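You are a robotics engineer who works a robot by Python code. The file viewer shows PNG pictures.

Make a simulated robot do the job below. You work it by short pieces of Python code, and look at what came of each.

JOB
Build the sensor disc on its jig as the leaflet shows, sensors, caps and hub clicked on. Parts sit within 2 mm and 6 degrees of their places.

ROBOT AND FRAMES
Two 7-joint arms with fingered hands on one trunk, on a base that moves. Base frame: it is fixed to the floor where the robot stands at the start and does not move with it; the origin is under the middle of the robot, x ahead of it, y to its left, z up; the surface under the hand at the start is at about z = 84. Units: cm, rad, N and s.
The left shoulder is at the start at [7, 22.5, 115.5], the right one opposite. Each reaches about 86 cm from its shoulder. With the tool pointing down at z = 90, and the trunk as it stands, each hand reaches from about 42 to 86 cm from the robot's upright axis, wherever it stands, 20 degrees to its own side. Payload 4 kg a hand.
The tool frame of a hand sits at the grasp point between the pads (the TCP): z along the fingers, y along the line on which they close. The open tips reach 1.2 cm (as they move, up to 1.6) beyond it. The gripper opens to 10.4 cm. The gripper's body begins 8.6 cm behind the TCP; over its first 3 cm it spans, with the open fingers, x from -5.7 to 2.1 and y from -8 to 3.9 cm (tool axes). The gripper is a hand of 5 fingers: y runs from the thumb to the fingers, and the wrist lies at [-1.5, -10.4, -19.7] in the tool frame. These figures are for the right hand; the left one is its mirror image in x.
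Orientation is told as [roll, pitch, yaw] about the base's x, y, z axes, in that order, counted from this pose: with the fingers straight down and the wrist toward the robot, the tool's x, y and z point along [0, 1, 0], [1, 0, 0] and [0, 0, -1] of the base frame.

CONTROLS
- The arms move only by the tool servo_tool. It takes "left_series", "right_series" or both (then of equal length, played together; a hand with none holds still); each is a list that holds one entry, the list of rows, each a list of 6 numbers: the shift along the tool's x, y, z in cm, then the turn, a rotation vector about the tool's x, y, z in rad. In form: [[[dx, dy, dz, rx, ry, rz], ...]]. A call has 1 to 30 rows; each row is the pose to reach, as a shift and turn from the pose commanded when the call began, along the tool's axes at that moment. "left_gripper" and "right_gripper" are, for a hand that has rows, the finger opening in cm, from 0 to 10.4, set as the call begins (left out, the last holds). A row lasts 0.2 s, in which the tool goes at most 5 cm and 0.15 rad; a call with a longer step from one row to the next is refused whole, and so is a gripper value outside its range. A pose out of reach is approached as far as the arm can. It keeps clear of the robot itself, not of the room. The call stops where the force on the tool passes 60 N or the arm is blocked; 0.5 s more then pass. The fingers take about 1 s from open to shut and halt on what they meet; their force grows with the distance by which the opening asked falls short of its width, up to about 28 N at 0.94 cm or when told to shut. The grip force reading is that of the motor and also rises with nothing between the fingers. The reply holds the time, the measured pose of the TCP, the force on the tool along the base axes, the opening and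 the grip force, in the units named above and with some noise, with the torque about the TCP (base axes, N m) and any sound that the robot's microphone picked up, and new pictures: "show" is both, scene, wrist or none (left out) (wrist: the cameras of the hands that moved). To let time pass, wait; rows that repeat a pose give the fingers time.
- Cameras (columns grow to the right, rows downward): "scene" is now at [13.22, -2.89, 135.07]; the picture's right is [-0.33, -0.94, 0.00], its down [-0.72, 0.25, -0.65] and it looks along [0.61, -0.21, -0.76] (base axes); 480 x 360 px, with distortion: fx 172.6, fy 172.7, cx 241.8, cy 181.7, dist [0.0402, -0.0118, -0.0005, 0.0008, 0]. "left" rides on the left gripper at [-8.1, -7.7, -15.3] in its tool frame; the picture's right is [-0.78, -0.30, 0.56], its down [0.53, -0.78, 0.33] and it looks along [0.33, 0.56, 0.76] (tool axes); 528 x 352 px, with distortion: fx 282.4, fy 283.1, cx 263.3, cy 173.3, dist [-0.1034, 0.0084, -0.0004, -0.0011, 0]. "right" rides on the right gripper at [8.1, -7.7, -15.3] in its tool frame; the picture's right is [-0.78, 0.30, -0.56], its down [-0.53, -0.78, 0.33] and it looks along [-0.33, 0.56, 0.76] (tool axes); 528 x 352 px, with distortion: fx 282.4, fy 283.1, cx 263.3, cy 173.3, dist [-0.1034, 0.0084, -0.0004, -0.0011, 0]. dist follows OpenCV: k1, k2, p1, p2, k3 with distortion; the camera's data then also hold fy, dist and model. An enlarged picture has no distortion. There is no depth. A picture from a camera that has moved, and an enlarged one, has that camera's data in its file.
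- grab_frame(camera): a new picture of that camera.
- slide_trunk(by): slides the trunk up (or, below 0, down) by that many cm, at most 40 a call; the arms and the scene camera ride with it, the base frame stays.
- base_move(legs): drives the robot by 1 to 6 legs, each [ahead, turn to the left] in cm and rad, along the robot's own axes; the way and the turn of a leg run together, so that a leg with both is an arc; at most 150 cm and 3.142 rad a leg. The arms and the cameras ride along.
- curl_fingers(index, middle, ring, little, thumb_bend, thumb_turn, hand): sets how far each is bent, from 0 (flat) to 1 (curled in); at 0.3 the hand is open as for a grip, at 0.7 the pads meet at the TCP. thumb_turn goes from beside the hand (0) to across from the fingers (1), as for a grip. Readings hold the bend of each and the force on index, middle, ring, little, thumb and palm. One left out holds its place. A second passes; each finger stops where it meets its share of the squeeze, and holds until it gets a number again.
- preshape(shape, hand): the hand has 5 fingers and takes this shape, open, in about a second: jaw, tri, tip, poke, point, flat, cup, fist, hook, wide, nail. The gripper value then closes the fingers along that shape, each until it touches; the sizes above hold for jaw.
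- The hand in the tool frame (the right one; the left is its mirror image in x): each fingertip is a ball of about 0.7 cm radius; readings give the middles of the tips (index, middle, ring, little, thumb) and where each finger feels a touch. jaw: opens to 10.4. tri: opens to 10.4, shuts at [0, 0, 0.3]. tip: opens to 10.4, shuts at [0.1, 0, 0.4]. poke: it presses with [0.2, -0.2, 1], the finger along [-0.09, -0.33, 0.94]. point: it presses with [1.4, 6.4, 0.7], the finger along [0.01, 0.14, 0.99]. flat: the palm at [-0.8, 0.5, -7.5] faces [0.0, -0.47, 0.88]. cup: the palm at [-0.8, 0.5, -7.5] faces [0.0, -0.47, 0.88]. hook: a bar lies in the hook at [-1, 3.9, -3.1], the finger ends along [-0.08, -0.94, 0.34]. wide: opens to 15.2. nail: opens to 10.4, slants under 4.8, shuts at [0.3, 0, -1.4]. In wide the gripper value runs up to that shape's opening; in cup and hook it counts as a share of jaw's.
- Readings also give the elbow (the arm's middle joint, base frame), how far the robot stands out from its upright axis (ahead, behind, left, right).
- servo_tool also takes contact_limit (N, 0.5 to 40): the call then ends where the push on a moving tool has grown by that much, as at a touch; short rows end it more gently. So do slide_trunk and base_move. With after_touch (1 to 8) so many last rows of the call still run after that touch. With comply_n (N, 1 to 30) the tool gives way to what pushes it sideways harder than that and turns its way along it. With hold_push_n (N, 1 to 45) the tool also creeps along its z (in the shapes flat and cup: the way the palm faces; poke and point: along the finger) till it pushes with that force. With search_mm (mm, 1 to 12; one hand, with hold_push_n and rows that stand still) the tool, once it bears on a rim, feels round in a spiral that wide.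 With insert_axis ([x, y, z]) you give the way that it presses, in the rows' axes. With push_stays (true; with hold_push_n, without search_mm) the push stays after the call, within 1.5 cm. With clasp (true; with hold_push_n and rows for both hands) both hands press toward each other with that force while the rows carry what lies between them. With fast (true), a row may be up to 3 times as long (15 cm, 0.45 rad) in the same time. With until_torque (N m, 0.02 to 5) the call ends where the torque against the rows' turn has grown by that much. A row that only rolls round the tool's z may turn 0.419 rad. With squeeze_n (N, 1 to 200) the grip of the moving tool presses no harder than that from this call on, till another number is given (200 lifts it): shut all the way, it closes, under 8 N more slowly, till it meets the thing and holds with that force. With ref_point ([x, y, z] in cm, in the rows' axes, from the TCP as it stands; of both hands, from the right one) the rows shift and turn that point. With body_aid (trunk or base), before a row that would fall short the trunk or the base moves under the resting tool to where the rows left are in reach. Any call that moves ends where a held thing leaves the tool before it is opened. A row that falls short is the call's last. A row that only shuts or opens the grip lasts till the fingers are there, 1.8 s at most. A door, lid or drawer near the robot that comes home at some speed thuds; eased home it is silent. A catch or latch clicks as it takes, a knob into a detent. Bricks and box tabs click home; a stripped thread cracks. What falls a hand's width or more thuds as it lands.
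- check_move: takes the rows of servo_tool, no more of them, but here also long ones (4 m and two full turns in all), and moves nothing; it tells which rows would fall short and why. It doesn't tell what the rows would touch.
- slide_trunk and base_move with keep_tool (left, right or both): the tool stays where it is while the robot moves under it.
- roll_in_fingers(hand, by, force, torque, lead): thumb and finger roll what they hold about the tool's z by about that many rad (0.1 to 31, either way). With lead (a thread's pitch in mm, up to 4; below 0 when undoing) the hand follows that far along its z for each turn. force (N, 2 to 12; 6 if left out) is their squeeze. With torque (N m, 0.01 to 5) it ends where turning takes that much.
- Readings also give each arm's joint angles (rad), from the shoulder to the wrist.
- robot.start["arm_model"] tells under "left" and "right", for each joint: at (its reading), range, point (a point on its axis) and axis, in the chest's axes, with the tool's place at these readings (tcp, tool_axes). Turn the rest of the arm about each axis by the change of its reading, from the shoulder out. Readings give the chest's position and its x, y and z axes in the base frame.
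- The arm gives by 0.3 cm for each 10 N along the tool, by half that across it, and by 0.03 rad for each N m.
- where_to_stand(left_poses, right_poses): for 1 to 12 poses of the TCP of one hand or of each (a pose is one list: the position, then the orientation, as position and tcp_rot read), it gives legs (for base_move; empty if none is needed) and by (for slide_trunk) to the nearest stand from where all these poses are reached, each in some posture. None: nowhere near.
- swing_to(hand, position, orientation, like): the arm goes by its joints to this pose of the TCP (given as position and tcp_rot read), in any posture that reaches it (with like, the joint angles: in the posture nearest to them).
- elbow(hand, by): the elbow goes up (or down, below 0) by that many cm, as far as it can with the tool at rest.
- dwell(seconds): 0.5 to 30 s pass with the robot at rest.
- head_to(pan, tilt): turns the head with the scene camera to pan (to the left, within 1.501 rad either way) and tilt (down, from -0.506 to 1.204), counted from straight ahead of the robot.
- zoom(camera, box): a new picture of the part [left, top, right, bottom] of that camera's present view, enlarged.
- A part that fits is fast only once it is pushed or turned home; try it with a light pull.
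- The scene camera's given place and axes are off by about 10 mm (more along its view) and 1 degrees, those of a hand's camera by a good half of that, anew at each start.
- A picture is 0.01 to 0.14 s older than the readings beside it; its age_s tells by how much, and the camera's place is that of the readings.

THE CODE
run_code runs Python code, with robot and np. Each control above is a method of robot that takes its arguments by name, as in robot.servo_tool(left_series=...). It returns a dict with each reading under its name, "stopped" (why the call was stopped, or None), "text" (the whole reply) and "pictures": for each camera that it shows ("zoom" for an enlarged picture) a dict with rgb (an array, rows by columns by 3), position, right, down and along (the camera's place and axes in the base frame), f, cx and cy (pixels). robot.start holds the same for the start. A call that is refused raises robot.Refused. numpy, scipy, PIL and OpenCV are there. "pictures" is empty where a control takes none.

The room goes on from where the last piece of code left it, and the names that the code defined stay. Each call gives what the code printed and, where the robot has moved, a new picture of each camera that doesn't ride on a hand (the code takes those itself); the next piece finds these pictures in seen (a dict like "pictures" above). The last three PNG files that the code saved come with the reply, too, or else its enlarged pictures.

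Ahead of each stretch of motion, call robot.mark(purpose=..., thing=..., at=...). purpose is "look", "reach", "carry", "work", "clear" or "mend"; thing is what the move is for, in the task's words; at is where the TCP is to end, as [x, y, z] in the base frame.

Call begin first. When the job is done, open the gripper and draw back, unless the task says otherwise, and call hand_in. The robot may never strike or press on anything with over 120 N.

Request:
begin()

```text
The code runs in /workdir/runs/start0.
time: 0.0
left_position: [54.26, 11.75, 109.34]
left_tcp_rot: [0.0, 0.001, 0.0]
left_force: [0.0, 0.5, 1.1]
left_wrist_torque: [0.01, 0.02, -0.02]
left_opening: 10.35
left_grasp_force: 0.0
left_shape: jaw
left_bend: [0.3, 0.3, 0.3, 0.3, 0.3, 0.97]
left_finger forces: [0.2, 0.1, 0.1, 0.0, 0.1, 0.0]
left_fingertips: [[-0.63, 5.76, 0.23], [1.1, 5.89, 0.5], [2.79, 5.98, 0.03], [4.34, 5.68, -1.87], [-0.02, -5.94, 0.23]]
left_joint angles: [1.299, 0.445, -0.766, 1.906, 0.831, -2.011, 0.944]
left_elbow: [36.67, 35.57, 108.84]
right_position: [43.78, -30.04, 113.32]
right_tcp_rot: [-0.002, -0.001, 0.001]
right_force: [-0.4, -0.3, -0.6]
right_wrist_torque: [0.03, 0.01, 0.02]
right_opening: 10.35
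right_grasp_force: 0.0
right_shape: jaw
right_bend: [0.3, 0.3, 0.3, 0.3, 0.3, 0.97]
right_finger forces: [0.0, 0.0, 0.0, 0.0, 0.0, 0.0]
right_fingertips: [[0.63, 5.82, 0.27], [-0.99, 5.87, 0.37], [-2.75, 5.9, 0.0], [-4.31, 5.59, -1.91], [-0.05, -5.91, 0.07]]
right_joint angles: [0.028, 2.14, 0.339, 2.19, 1.773, -1.031, 0.834]
right_elbow: [8.36, -49.75, 133.88]
trunk travel left (down, up): [-65.0, 29.0]
robot x, y, heading: [-0.0, 0.11, -0.002]
stands out: [61.9, 27.0, 43.1, 58.1]
chest position: [0.02, 0.05, 115.59]
chest axes: [[1.0, 0.0, -0.0002], [0.0, 1.0, 0.0001], [0.0002, -0.0001, 1.0]]
head pan, tilt: [-0.337, 0.869]
at 0 s; pictures: scene
```

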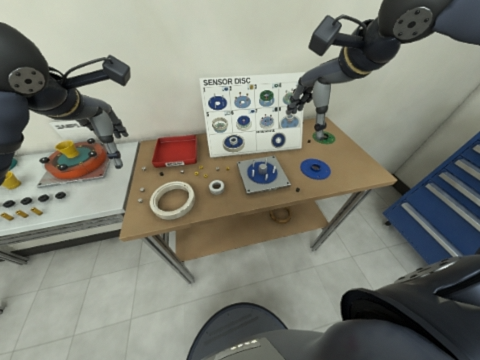

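```python
from PIL import Image
import os
print(os.getcwd())
def save(p,name,scale=1):
    im=Image.fromarray(p['rgb'])
    if scale!=1: im=im.resize((int(im.width*scale),int(im.height*scale)),Image.LANCZOS)
    im.save(name)
r=robot.zoom(camera='scene',box=[195,70,310,160])
p=r['pictures']['zoom']; print({k:v for k,v in p.items() if k!='rgb'},p['rgb'].shape)
save(p,'leaflet.png')
r=robot.zoom(camera='scene',box=[125,125,245,225]); save(r['pictures']['zoom'],'l.png')
r=robot.zoom(camera='scene',box=[230,115,350,215]); save(r['pictures']['zoom'],'r.png')
print(robot.start.keys())
print(r['text'])
```

```text
/workdir/runs/start0
{'position': array([ 13.22,  -2.89, 135.07]), 'right': array([-0.3312, -0.9436,  0.    ]), 'down': array([-0.721 ,  0.2531, -0.6451]), 'along': array([ 0.6087, -0.2136, -0.7641]), 'f': 699.8, 'cx': 197.2, 'cy': 445.7, 'age_s': 0.038} (358, 480, 3)
dict_keys(['stopped', 'text', 'time', 'left_position', 'left_tcp_rot', 'left_force', 'left_wrist_torque', 'left_opening', 'left_grasp_force', 'left_shape', 'left_bend', 'left_finger forces', 'left_fingertips', 'left_joint angles', 'left_elbow', 'right_position', 'right_tcp_rot', 'right_force', 'right_wrist_torque', 'right_opening', 'right_grasp_force', 'right_shape', 'right_bend', 'right_finger forces', 'right_fingertips', 'right_joint angles', 'right_elbow', 'trunk travel left (down, up)', 'robot x, y, heading', 'stands out', 'chest position', 'chest axes', 'head pan, tilt', 'pictures', 'arm_model'])
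3.60 times; it has an f, cx and cy of its own
at 0 s; pictures: leaflet.png, l.png, r.png
```

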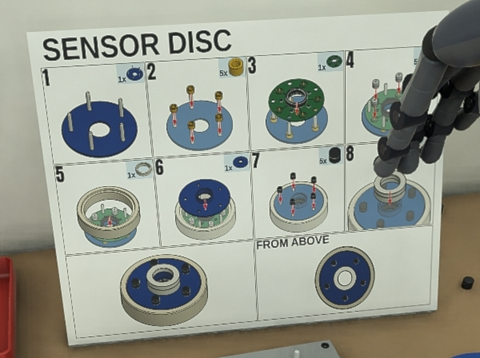

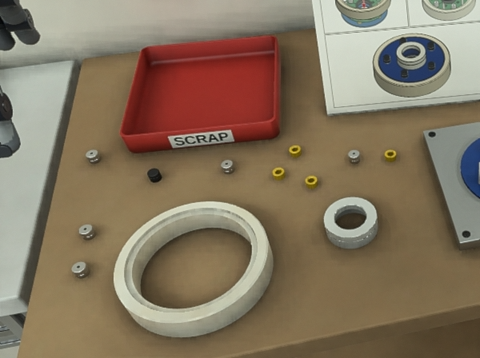

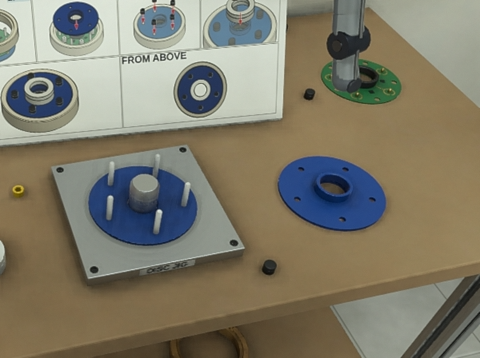

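```python
def zm(cam,box,name=None,scale=2):
    r=robot.zoom(camera=cam,box=box); p=r['pictures']['zoom']
    if name: save(p,name,scale)
    return p
zm('scene',[198,82,258,127],'a.png')
zm('scene',[248,78,308,123],'b.png')
zm('scene',[203,108,263,153],'c.png')
```

```text
at 0 s; pictures: a.png, b.png, c.png
```

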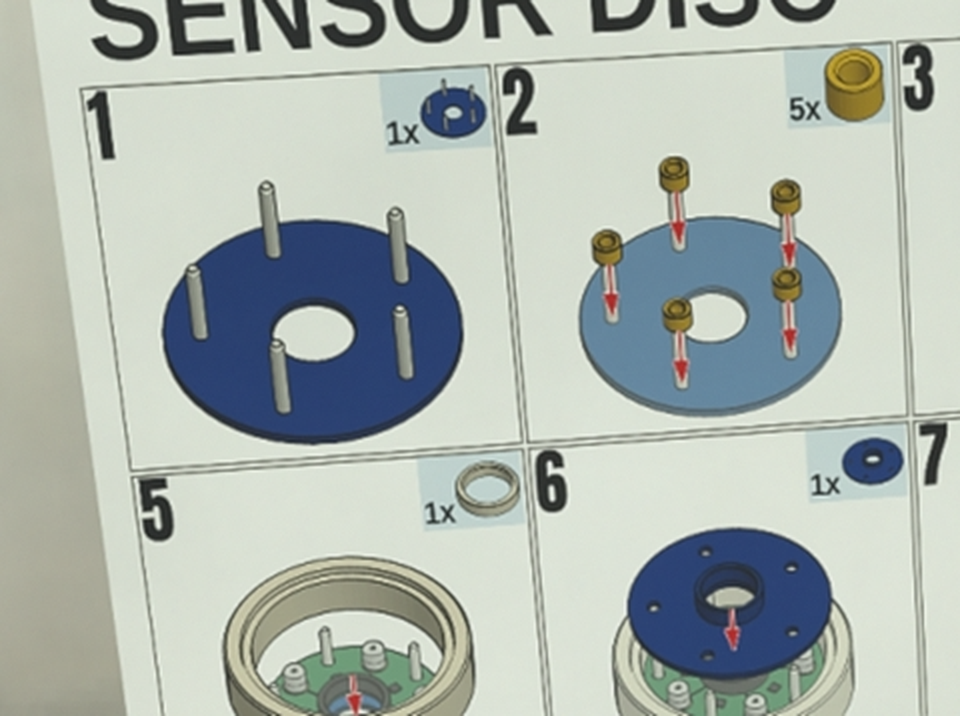

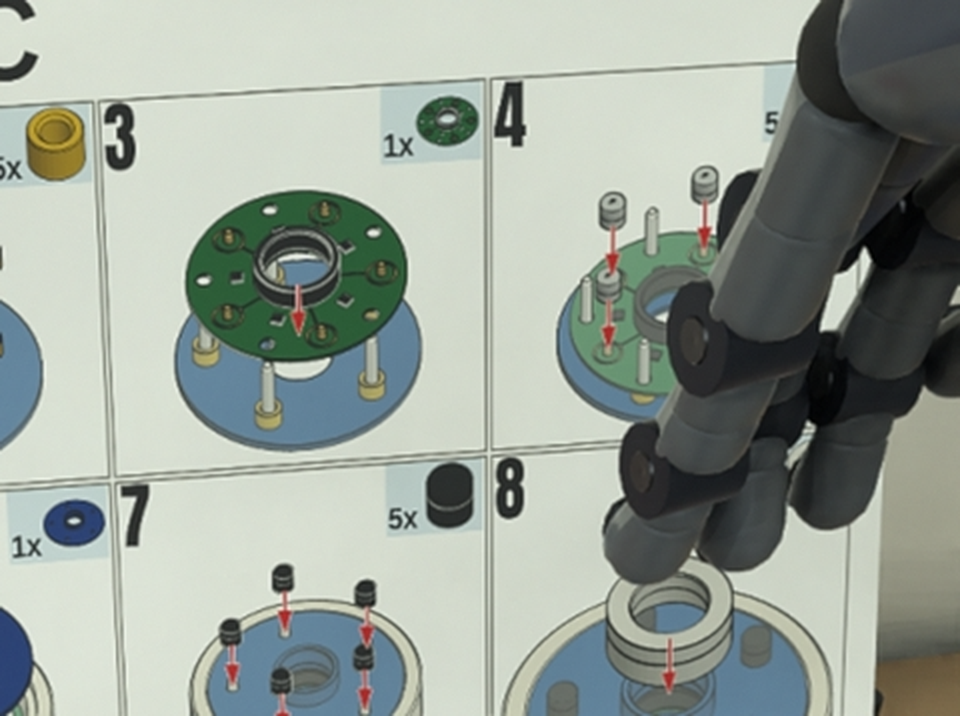

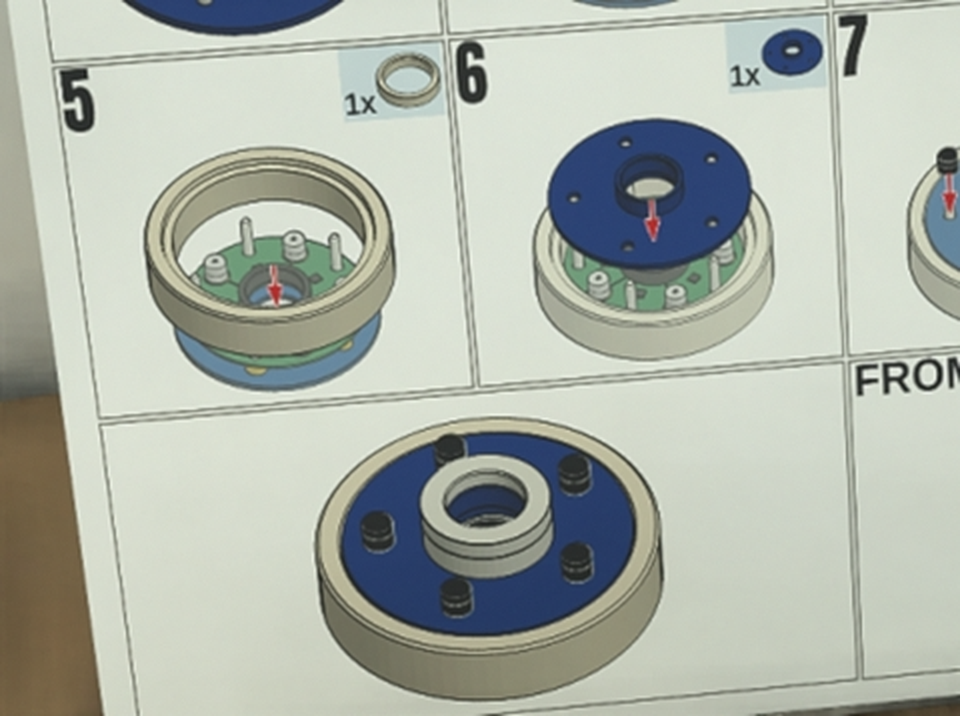

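```python
for c in ['left','right']:
    r=robot.grab_frame(camera=c); p=r['pictures'][c]; save(p,c+'.png',2); print({k:v for k,v in p.items() if k!='rgb'})
zm('scene',[248,105,308,150],'d.png')
```

```text
{'position': array([ 46.67,   3.48, 124.68]), 'right': array([-0.2957, -0.7761, -0.557 ]), 'down': array([-0.7783,  0.5338, -0.3306]), 'along': array([ 0.554 ,  0.3358, -0.7618]), 'f': 282.4, 'cx': 263.3, 'cy': 173.3, 'fy': 283.1, 'dist': array([-0.1034,  0.0084, -0.0004, -0.0011,  0.    ]), 'model': 'radial', 'age_s': 0.038}
{'position': array([ 35.92, -21.96, 128.73]), 'right': array([ 0.2962, -0.7778,  0.5543]), 'down': array([-0.7768, -0.5339, -0.3339]), 'along': array([ 0.5557, -0.3316, -0.7623]), 'f': 282.4, 'cx': 263.3, 'cy': 173.3, 'fy': 283.1, 'dist': array([-0.1034,  0.0084, -0.0004, -0.0011,  0.    ]), 'model': 'radial', 'age_s': 0.05}
at 0 s; pictures: left.png, right.png, d.png
```

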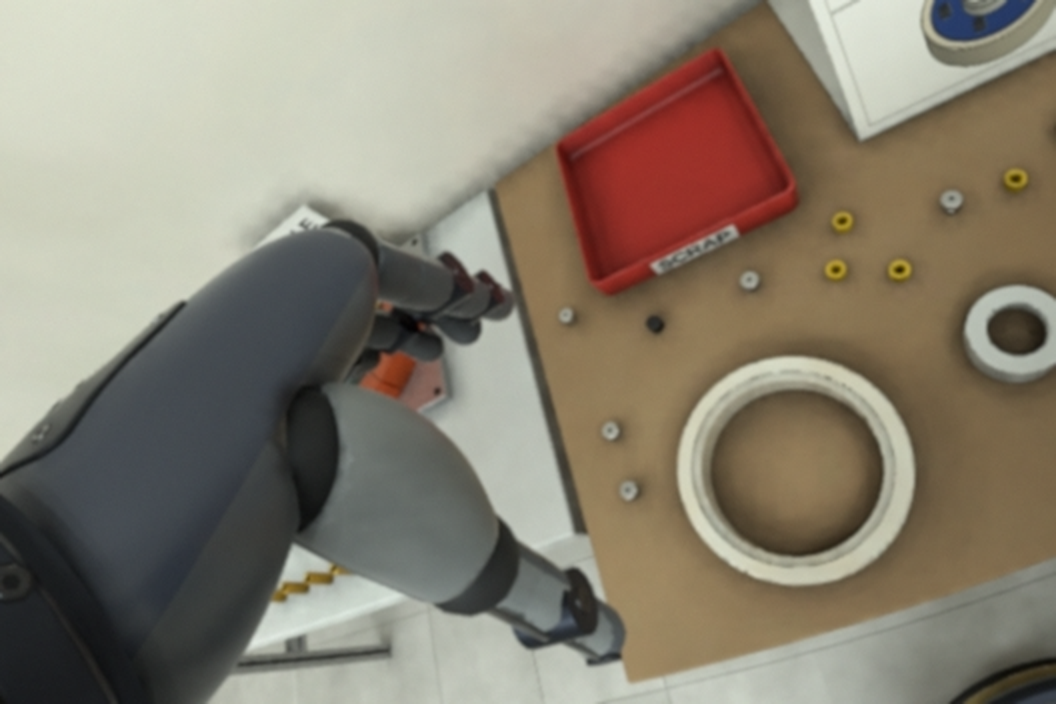

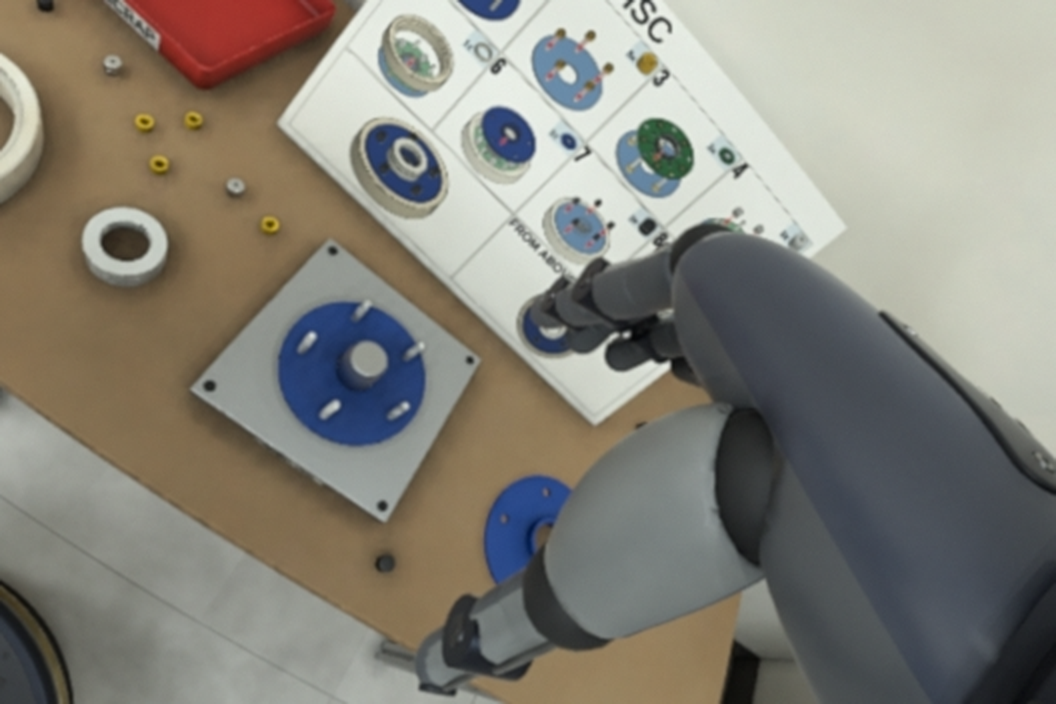

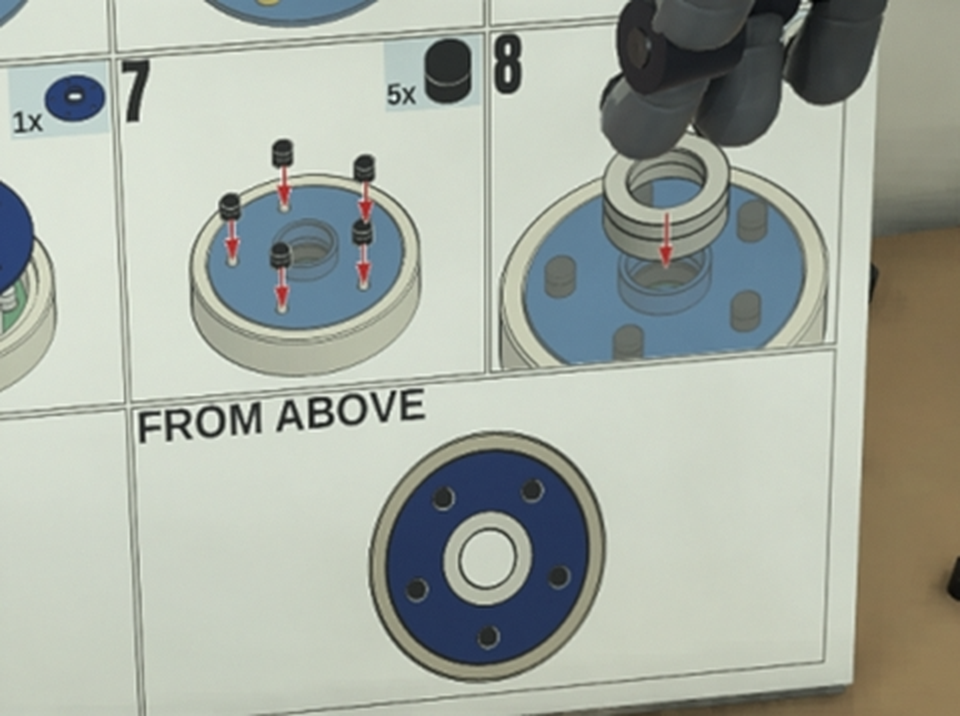

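```python
zm('scene',[285,110,400,196],'a.png')
zm('scene',[0,110,140,215],'b.png')
zm('scene',[170,170,350,305],'c.png')
```

```text
at 0 s; pictures: a.png, b.png, c.png
```

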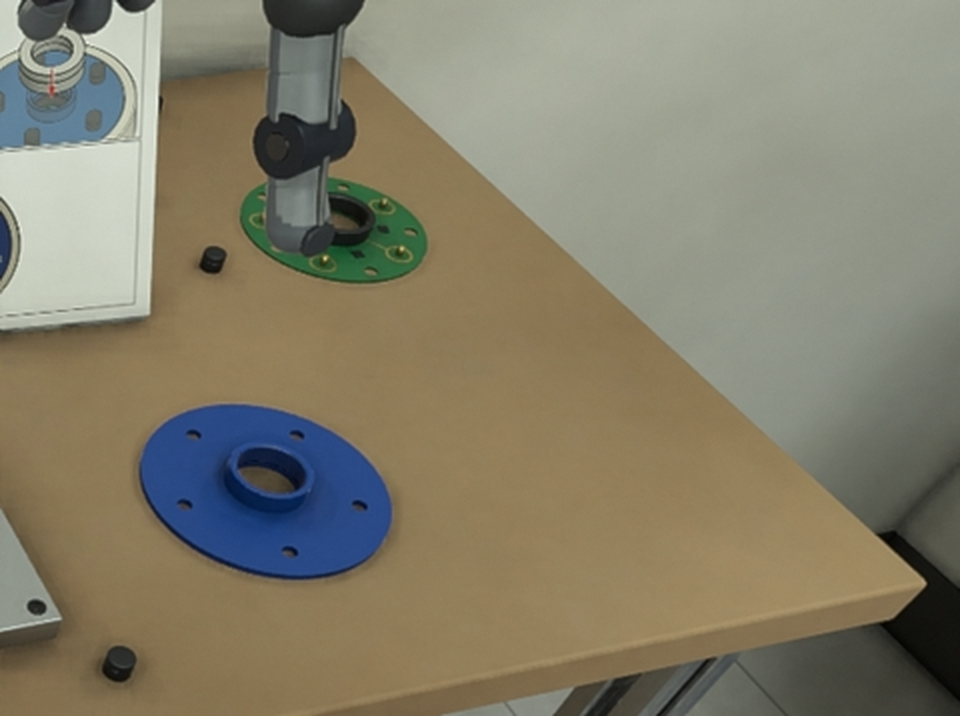

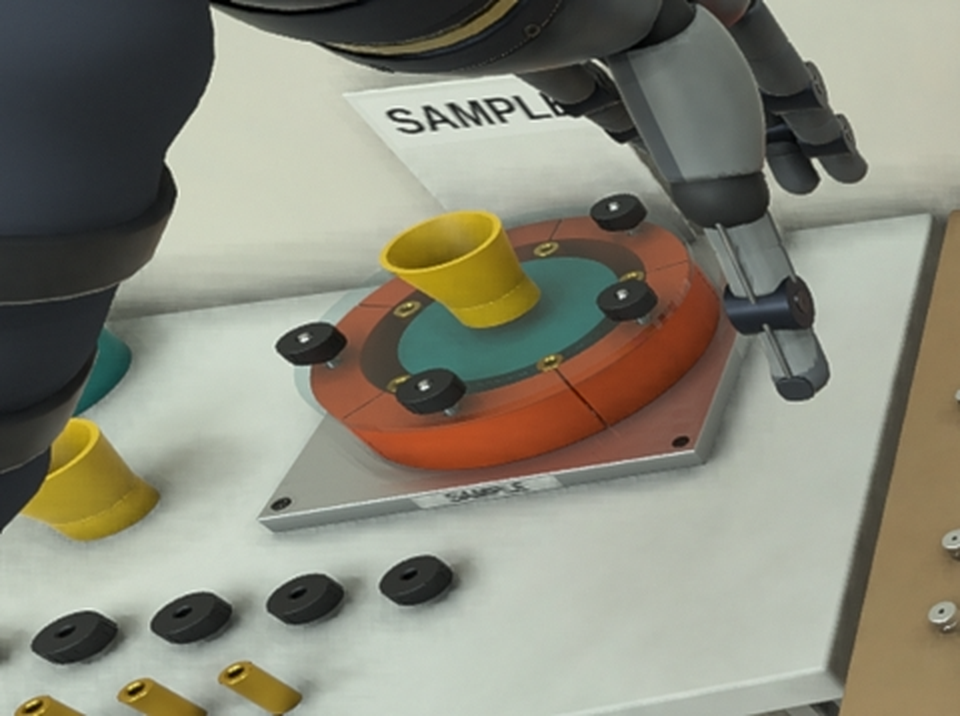

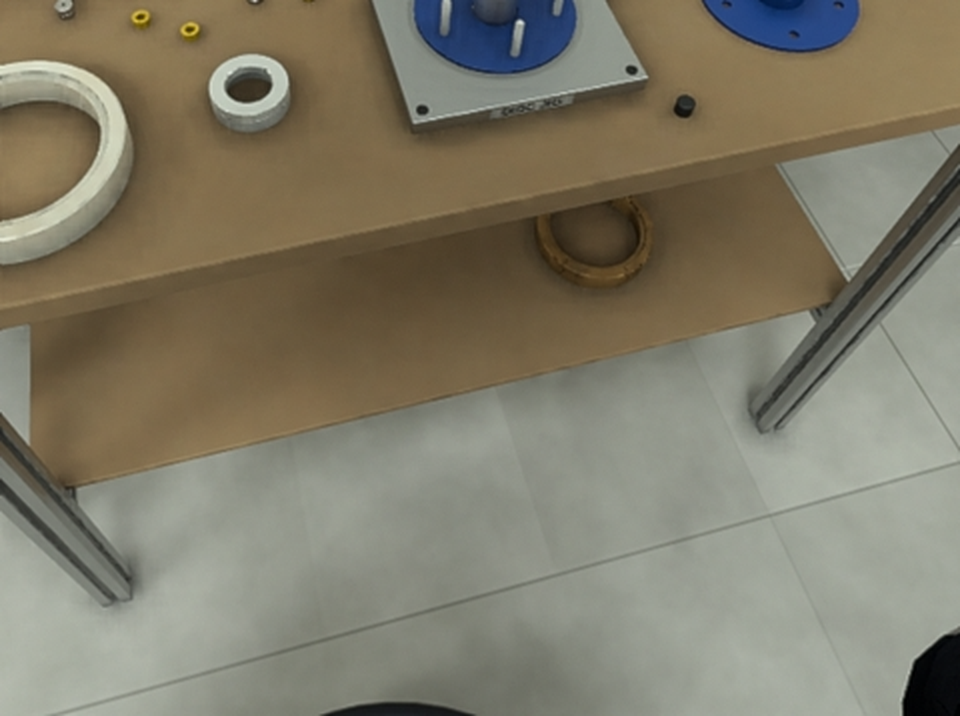

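```python
import cv2
from scipy.spatial.transform import Rotation as Rot
def ray(p,u,v):
    if 'dist' in p and p.get('dist') is not None:
        K=np.array([[p['f'],0,p['cx']],[0,p.get('fy',p['f']),p['cy']],[0,0,1]])
        x,y=cv2.undistortPointsIter(np.array([[[u,v]]],float),K,np.array(p['dist'],float),None,None,(3,50,1e-9))[0,0] if hasattr(cv2,'undistortPointsIter') else cv2.undistortPoints(np.array([[[u,v]]],float),K,np.array(p['dist'],float))[0,0]
    else:
        x=(u-p['cx'])/p['f']; y=(v-p['cy'])/p['f']
    d=x*np.array(p['right'])+y*np.array(p['down'])+np.array(p['along'])
    return np.array(p['position'],float), d/np.linalg.norm(d)
def onz(p,u,v,z):
    o,d=ray(p,u,v); return o+d*(z-o[2])/d[2]
def proj(p,X):
    X=np.atleast_2d(X)-np.array(p['position'])
    c=np.stack([X@p['right'],X@p['down'],X@p['along']],1)
    x=c[:,0]/c[:,2]; y=c[:,1]/c[:,2]
    if p.get('dist') is not None:
        k1,k2,p1,p2,k3=p['dist']; r2=x*x+y*y; s=1+k1*r2+k2*r2*r2+k3*r2**3
        x,y=x*s+2*p1*x*y+p2*(r2+2*x*x), y*s+p1*(r2+2*y*y)+2*p2*x*y
    return np.stack([p['f']*x+p['cx'],p.get('fy',p['f'])*y+p['cy']],1)
def tri(rays):
    A=np.zeros((3,3));b=np.zeros(3)
    for o,d in rays:
        M=np.eye(3)-np.outer(d,d);A+=M;b+=M@o
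    X=np.linalg.solve(A,b)
    return X,[float(np.linalg.norm(np.cross(X-o,d))) for o,d in rays]
np.set_printoptions(precision=2,suppress=True,linewidth=160)
S0=robot.grab_frame(camera='scene')['pictures']['scene']
L0=robot.grab_frame(camera='left')['pictures']['left']
R0=robot.grab_frame(camera='right')['pictures']['right']
pl=zm('scene',[125,125,245,225]); pr=zm('scene',[230,115,350,215]); pa=zm('scene',[285,110,400,196])
for n,(u,v) in dict(s1=(93,157),s2=(86,231),s3=(80,269),s4=(227,166),s5=(354,156),c1=(154,175),y1=(295,151),y2=(278,173),y3=(311,182),y4=(390,155),hub=(351,216),ring=(194,259),leafL=(327,114)).items():
    print(n,onz(pl,u,v,84.5))
for n,(u,v) in dict(c2=(269,267),c3=(309,94),top=(333,192),pcb=(361,80),jig=(143,205),leafR=(283,118)).items():
    print(n,onz(pr,u,v,84.5))
print('c4',onz(pa,80,51,84.5),'corner',onz(pa,176,29,84),onz(pa,462,291,84))
print(onz(pl,82,59,84),onz(S0,120,238,84))
for n,a,b,c in [('y1',(295,151),(842,220),(193,119)),('y2',(278,173),(835,269),(144,122)),('y3',(311,182),(899,269),(159,163)),('y4',(390,155),(1015,178),(270,224))]:
    print(n,tri([ray(pl,*a),ray(L0,b[0]/2,b[1]/2),ray(R0,c[0]/2,c[1]/2)]),tri([ray(L0,b[0]/2,b[1]/2),ray(R0,c[0]/2,c[1]/2)]))
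```

```text
s1 [73.06 18.07 84.5 ]
s2 [62.02 18.64 84.5 ]
s3 [57.22 19.11 84.5 ]
s4 [66.58  3.87 84.5 ]
s5 [63.39 -9.96 84.5 ]
c1 [67.86 11.66 84.5 ]
y1 [66.41 -3.78 84.5 ]
y2 [63.62 -1.35 84.5 ]
y3 [61.07 -4.53 84.5 ]
y4 [ 62.19 -13.88  84.5 ]
hub [54.94 -7.51 84.5 ]
ring [54.76  8.49 84.5 ]
leafL [71.4  -8.62 84.5 ]
c2 [ 43.11 -35.09  84.5 ]
c3 [ 66.63 -55.31  84.5 ]
top [ 50.1  -47.61  84.5 ]
pcb [ 66.95 -63.72  84.5 ]
jig [ 55.39 -26.42  84.5 ]
leafR [ 63.44 -49.36  84.5 ]
c4 [ 81.87 -61.45  84.5 ] corner [ 83.   -77.14  84.  ] [ 35.18 -73.22  84.  ]
[93.6  19.85 84.  ] [45.17 24.57 84.  ]
y1 (array([68.02, -4.76, 84.42]), [1.427326565775444, 1.5570727836752092, 0.23693395054339608]) (array([67.22, -5.38, 86.61]), [0.6195923412642808, 0.6195923412642922])
y2 (array([65.15, -2.27, 84.25]), [1.3130190642190787, 1.523654700281359, 0.2776679479766562]) (array([64.42, -2.98, 86.43]), [0.6448957542501067, 0.6448957542500907])
y3 (array([62.6 , -5.5 , 84.28]), [1.3384067448015273, 1.504324817654599, 0.26246818108488795]) (array([62.03, -6.07, 86.4 ]), [0.6130353576338501, 0.6130353576338534])
y4 (array([ 63.59, -15.02,  84.41]), [1.3509493242808719, 1.4055286264672928, 0.0640379553942871]) (array([ 63.17, -15.31,  86.09]), [0.5723302582812908, 0.5723302582812898])
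at 0 s; pictures: 017_zoom.png, 018_zoom.png, 019_zoom.png
```

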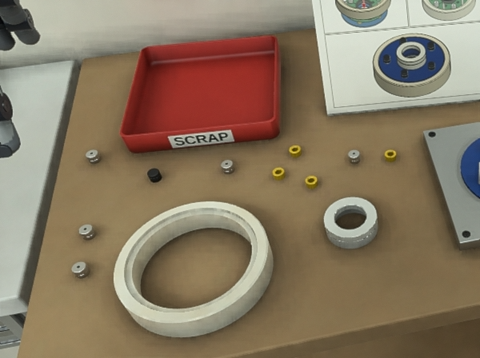

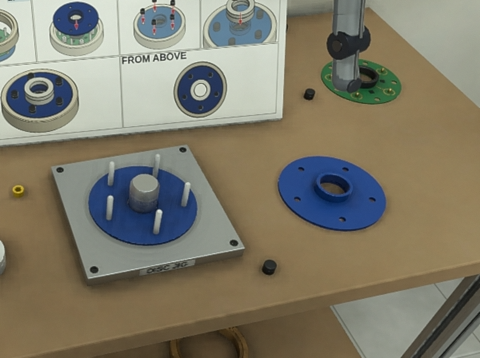

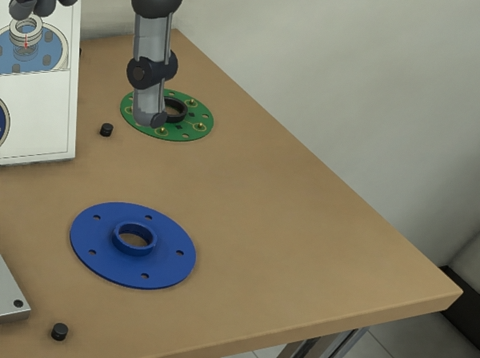

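```python
zm('scene',[295,112,351,154],'a.png')
zm('scene',[236,152,296,197],'b.png')
zm('right',[90,110,250,270],'c.png')
```

```text
at 0 s; pictures: a.png, b.png, c.png
```

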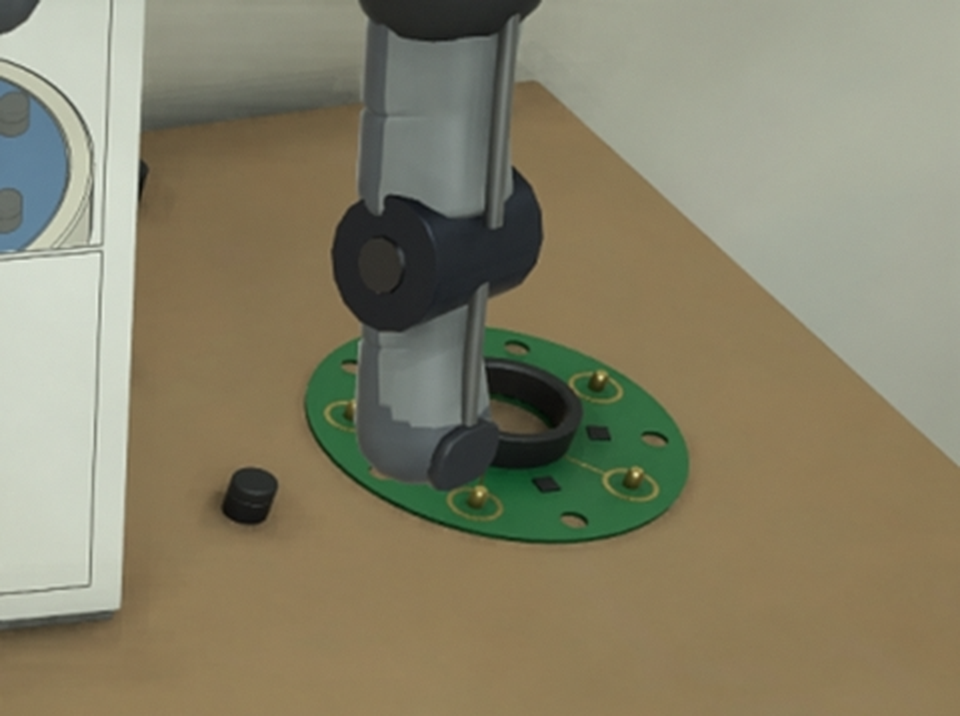

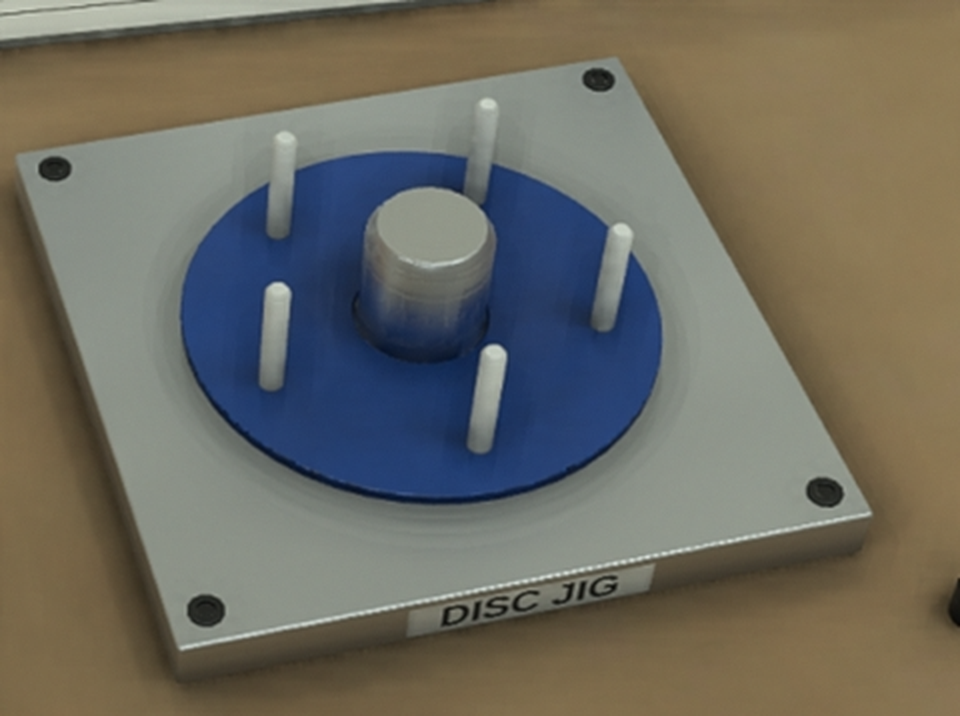

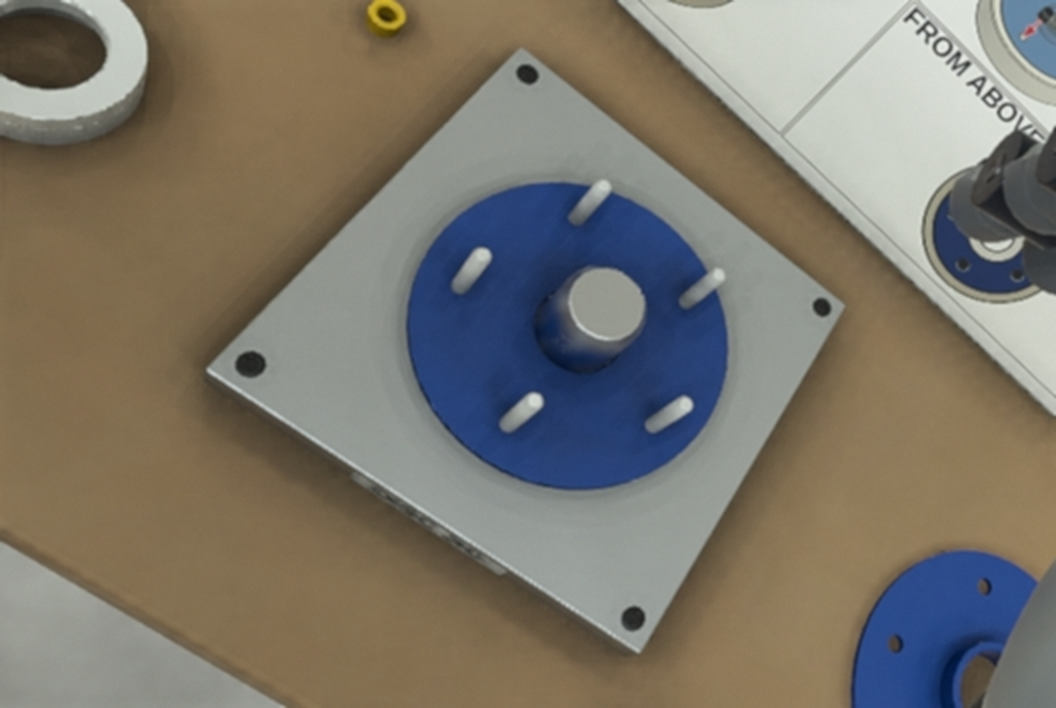

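```python
zm('right',[30,20,165,150],'a.png')
zm('left',[400,50,528,150],'b.png')
zm('left',[270,120,460,300],'c.png')
```

```text
at 0 s; pictures: a.png, b.png, c.png
```

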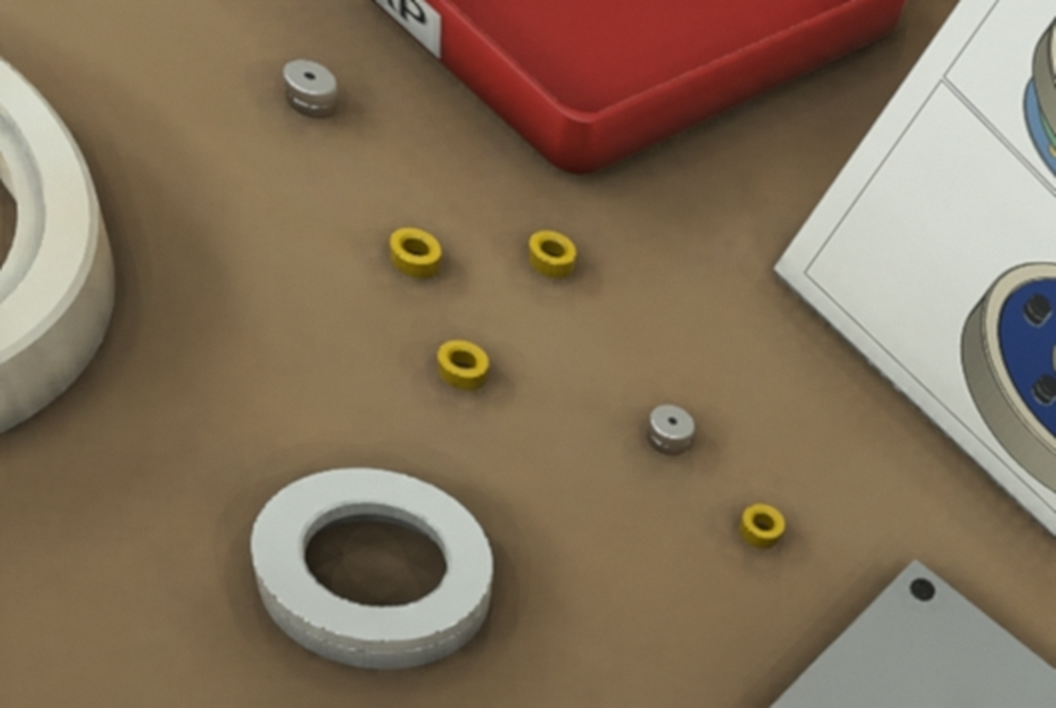

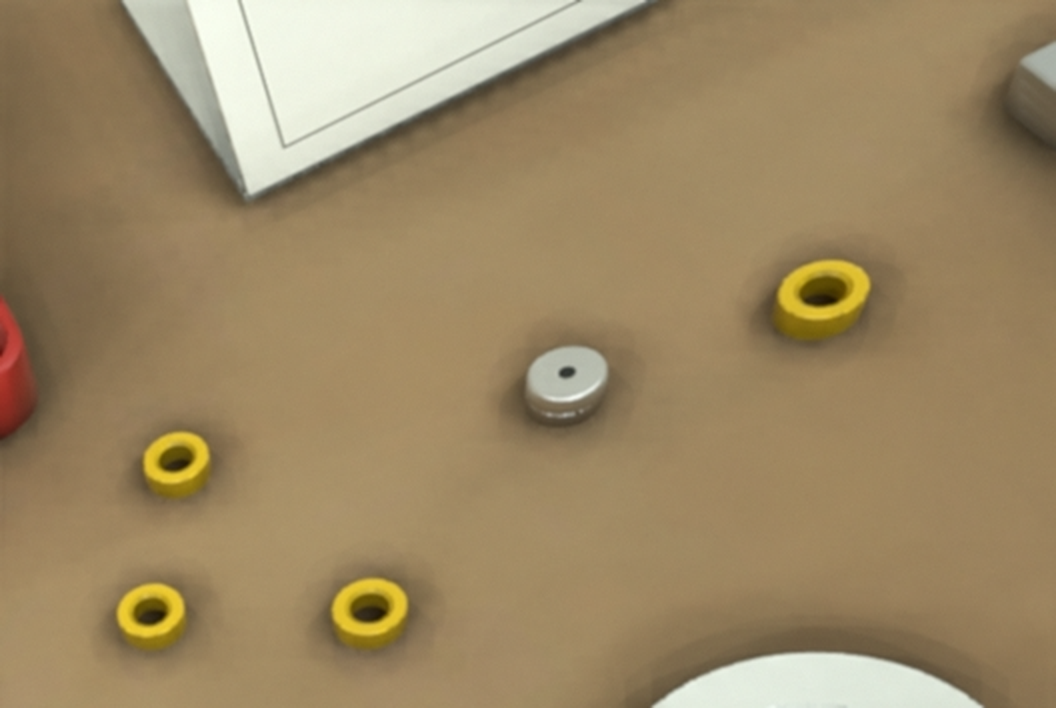

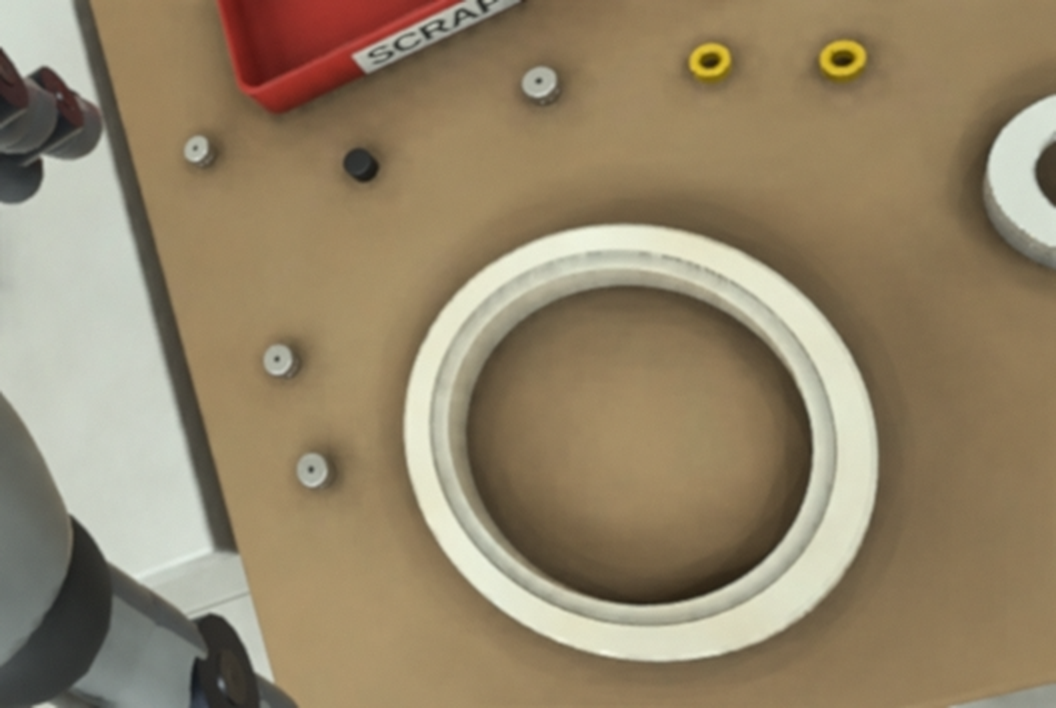

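```python
robot.mark(purpose='look',thing='missing spacer and caps',at=[43.8,-30,113.3])
r=robot.head_to(pan=-1.1,tilt=0.8)
S1=r['pictures']['scene']; print({k:v for k,v in S1.items() if k!='rgb'})
uv=proj(S1,[[82,-61,84.5],[67,-64,84.5]]);print(uv)
u,v=uv.mean(0)
p1=zm('scene',[int(u-45),int(v-34),int(u+45),int(v+34)],'a.png')
```

```text
{'position': array([  9.16,  -8.14, 135.71]), 'right': array([-0.89, -0.45,  0.  ]), 'down': array([-0.33,  0.64, -0.7 ]), 'along': array([ 0.32, -0.62, -0.72]), 'f': 172.6, 'cx': 241.8, 'cy': 181.7, 'fy': 172.7, 'dist': array([ 0.04, -0.01, -0.  ,  0.  ,  0.  ]), 'model': 'radial', 'age_s': 0.04}
[[164.85 140.85]
 [191.15 145.45]]
at 2 s; pictures: scene, a.png
```

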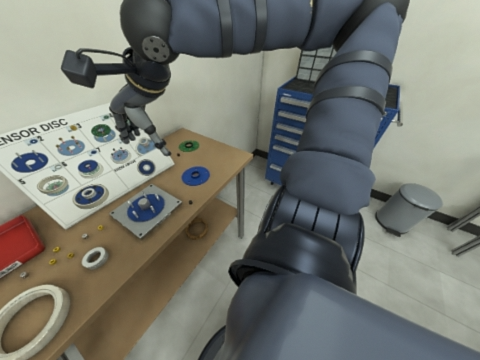

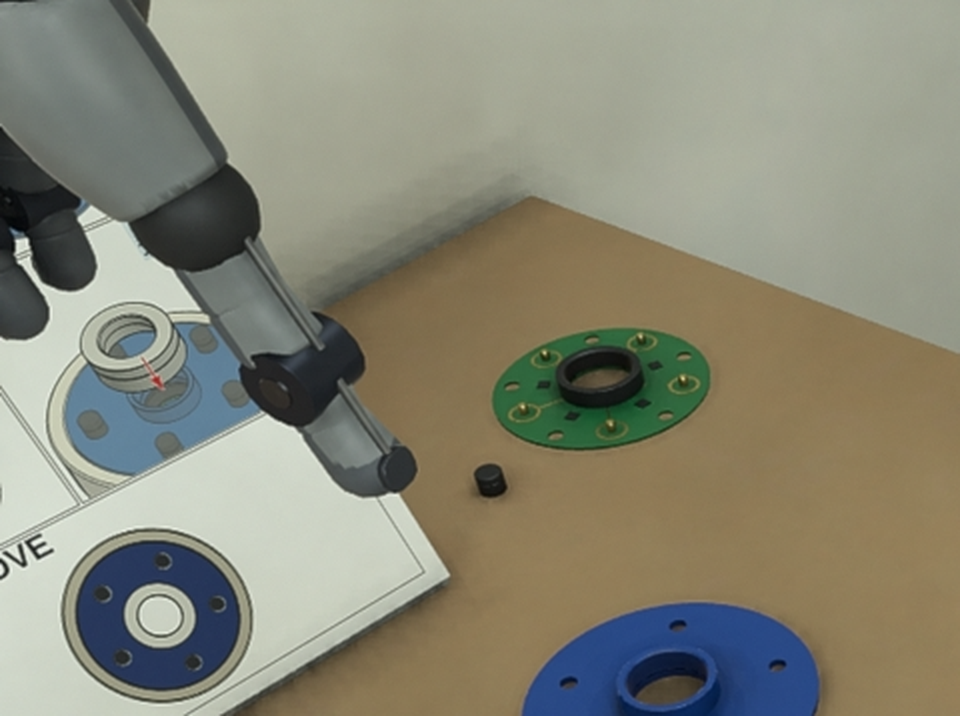

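```python
zm('left',[240,0,440,133],'a.png')
zm('scene',[0,200,160,320],'b.png')
zm('scene',[100,170,260,290],'c.png')
print(onz(S0,385,213,0), onz(S1,268,180,0), onz(S1,254,152,84))
```

```text
[  45.87 -146.37    0.  ] [  44.45 -141.42    0.  ] [ 35.97 -74.3   84.  ]
at 2 s; pictures: a.png, b.png, c.png
```

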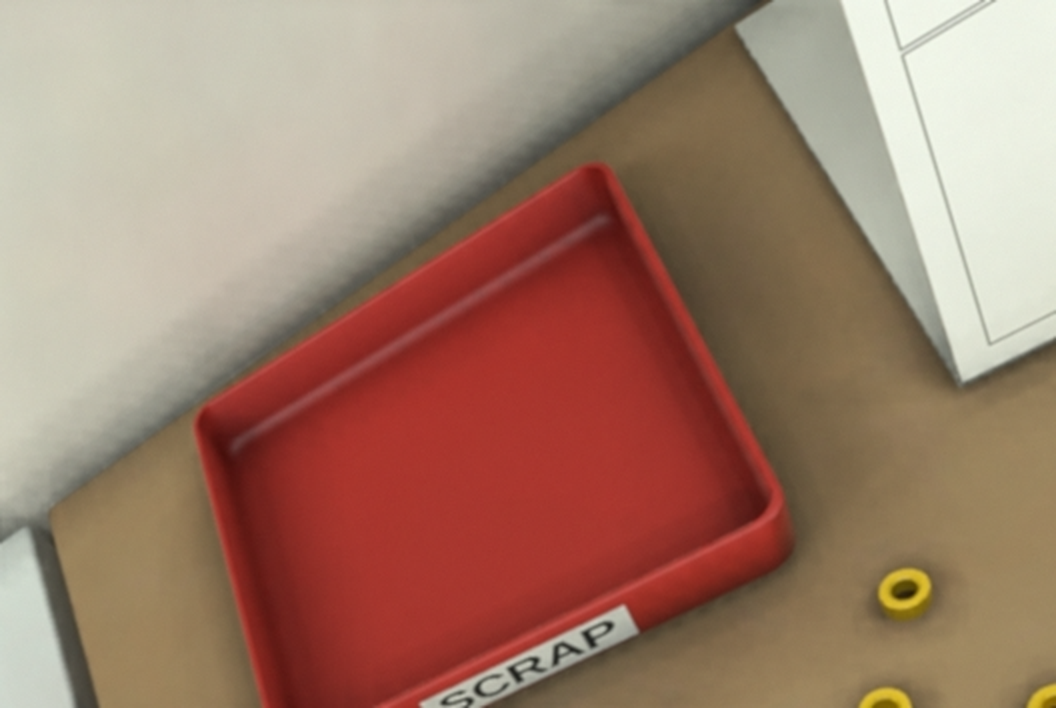

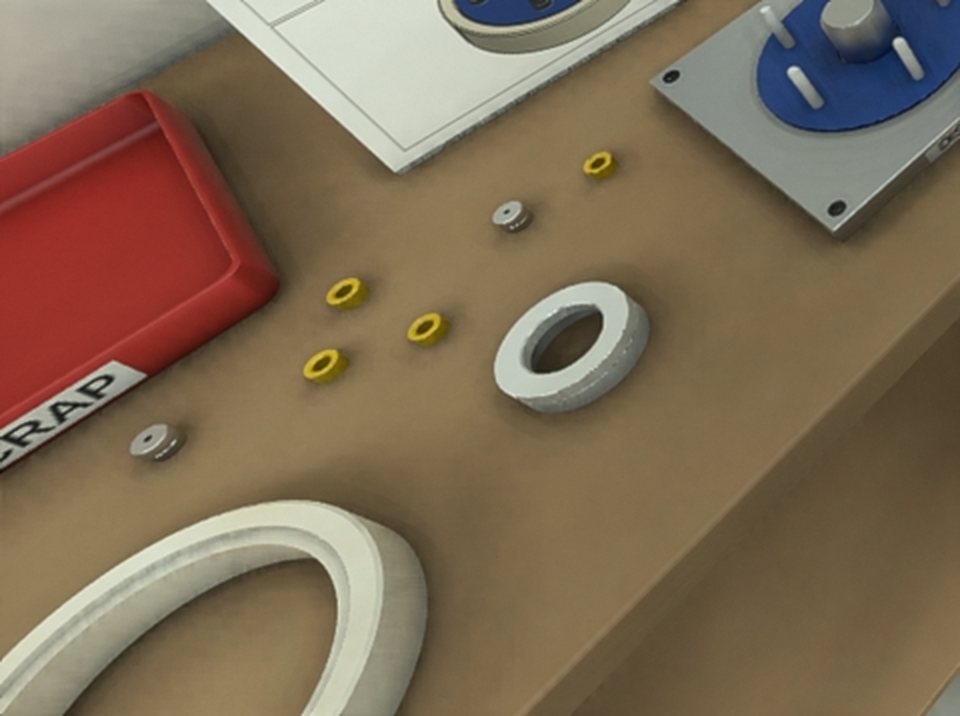

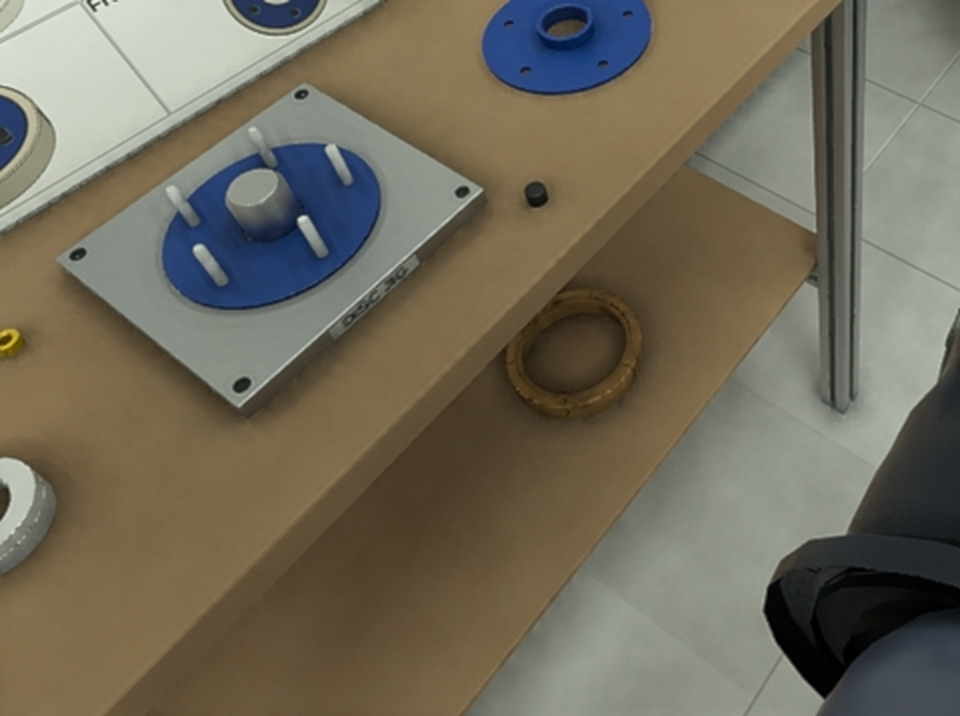

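```python
import json
print(robot.start['arm_model'])
R_BASE=np.array([[0,1,0],[1,0,0],[0,0,-1.]])  # columns: tool axes in base at zero orientation
def Rtool(rpy): return Rot.from_euler('xyz',rpy).as_matrix()@R_BASE
def rpy_of(R): return Rot.from_matrix(R@R_BASE.T).as_euler('xyz')
for yaw in (0,0.4,0.8):
    print(yaw,robot.where_to_stand(left_poses=[[74,18,85,0,0,0],[54,-22,88,0,0,-0.6]],right_poses=[[82,-61,85,0,0,yaw],[50,-26,88,0,0,0.2],[43,-35,85,0,0,0]]))
```

```text
{'left': {'at': [1.29887, 0.44576, -0.76655, 1.90538, 0.83043, -2.0101, 0.94352], 'range': [[-1.15192, 2.96706], [-0.40143, 2.56563], [-2.56563, 2.56563], [0.03491, 2.51327], [-2.86234, 2.86234], [-2.00713, 2.00713], [-3.00197, 3.00197]], 'point': [[6.98, 15.51, 0.01], [6.98, 22.51, 0.01], [15.59, 26.78, -2.39], [36.63, 35.48, -6.76], [40.26, 28.62, -0.28], [43.83, 13.18, 13.62], [47.14, 13.18, 9.23]], 'axis': [[0.0, -1.0, 0.0001], [0.2684, 0.0001, 0.9633], [-0.8692, -0.4311, 0.2422], [0.113, -0.65, -0.7515], [-0.1693, 0.7327, -0.6592], [-0.6465, -0.5874, -0.4868], [-0.6013, -0.0005, 0.7991]], 'slides': [False, False, False, False, False, False, False], 'tcp': [54.27, 11.68, -6.11], 'tool_axes': [[-0.0007, 1.0, 0.0], [1.0, 0.0007, -0.0007], [-0.0007, 0.0, -1.0]]}, 'right': {'at': [0.02827, 2.1389, 0.33859, 2.19056, 1.77273, -1.03114, 0.83357], 'range': [[-1.15192, 2.96706], [-0.40143, 2.56563], [-2.56563, 2.56563], [0.03491, 2.51327], [-2.86234, 2.86234], [-2.00713, 2.00713], [-3.00197, 3.00197]], 'point': [[6.98, -15.49, 0.01], [6.98, -22.49, 0.01], [6.83, -30.83, 5.33], [8.35, -49.95, 18.37], [17.04, -44.81, 18.98], [33.27, -31.43, 17.66], [36.59, -31.43, 13.27]], 'axis': [[0.0, -1.0, 0.0001], [-0.9996, 0.0, -0.0284], [-0.0153, -0.8429, 0.5379], [-0.3546, 0.5076, 0.7853], [0.7699, 0.6351, -0.0628],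 [0.5909, -0.6723, 0.4459], [0.6023, 0.0, -0.7983]], 'slides': [False, False, False, False, False, False, False], 'tcp': [43.73, -29.93, -2.06], 'tool_axes': [[0.0001, 1.0, 0.0], [1.0, -0.0001, 0.0006], [0.0006, 0.0, -1.0]]}}
0 {'stopped': None, 'text': 'legs: [[0.0, -0.644], [37.5, 0.0], [0.0, 0.644]]\nby: 20.0', 'legs': [[0.0, -0.644], [37.5, 0.0], [0.0, 0.644]], 'by': 20.0, 'pictures': {}}
0.4 {'stopped': None, 'text': 'legs: [[0.0, -0.38], [40.39, 0.0], [0.0, 0.38]]\nby: 20.0', 'legs': [[0.0, -0.38], [40.39, 0.0], [0.0, 0.38]], 'by': 20.0, 'pictures': {}}
0.8 {'stopped': None, 'text': 'legs: [[0.0, -0.541], [43.73, 0.0], [0.0, 0.541]]\nby: 20.0', 'legs': [[0.0, -0.541], [43.73, 0.0], [0.0, 0.541]], 'by': 20.0, 'pictures': {}}
at 2 s; pictures: scene
```

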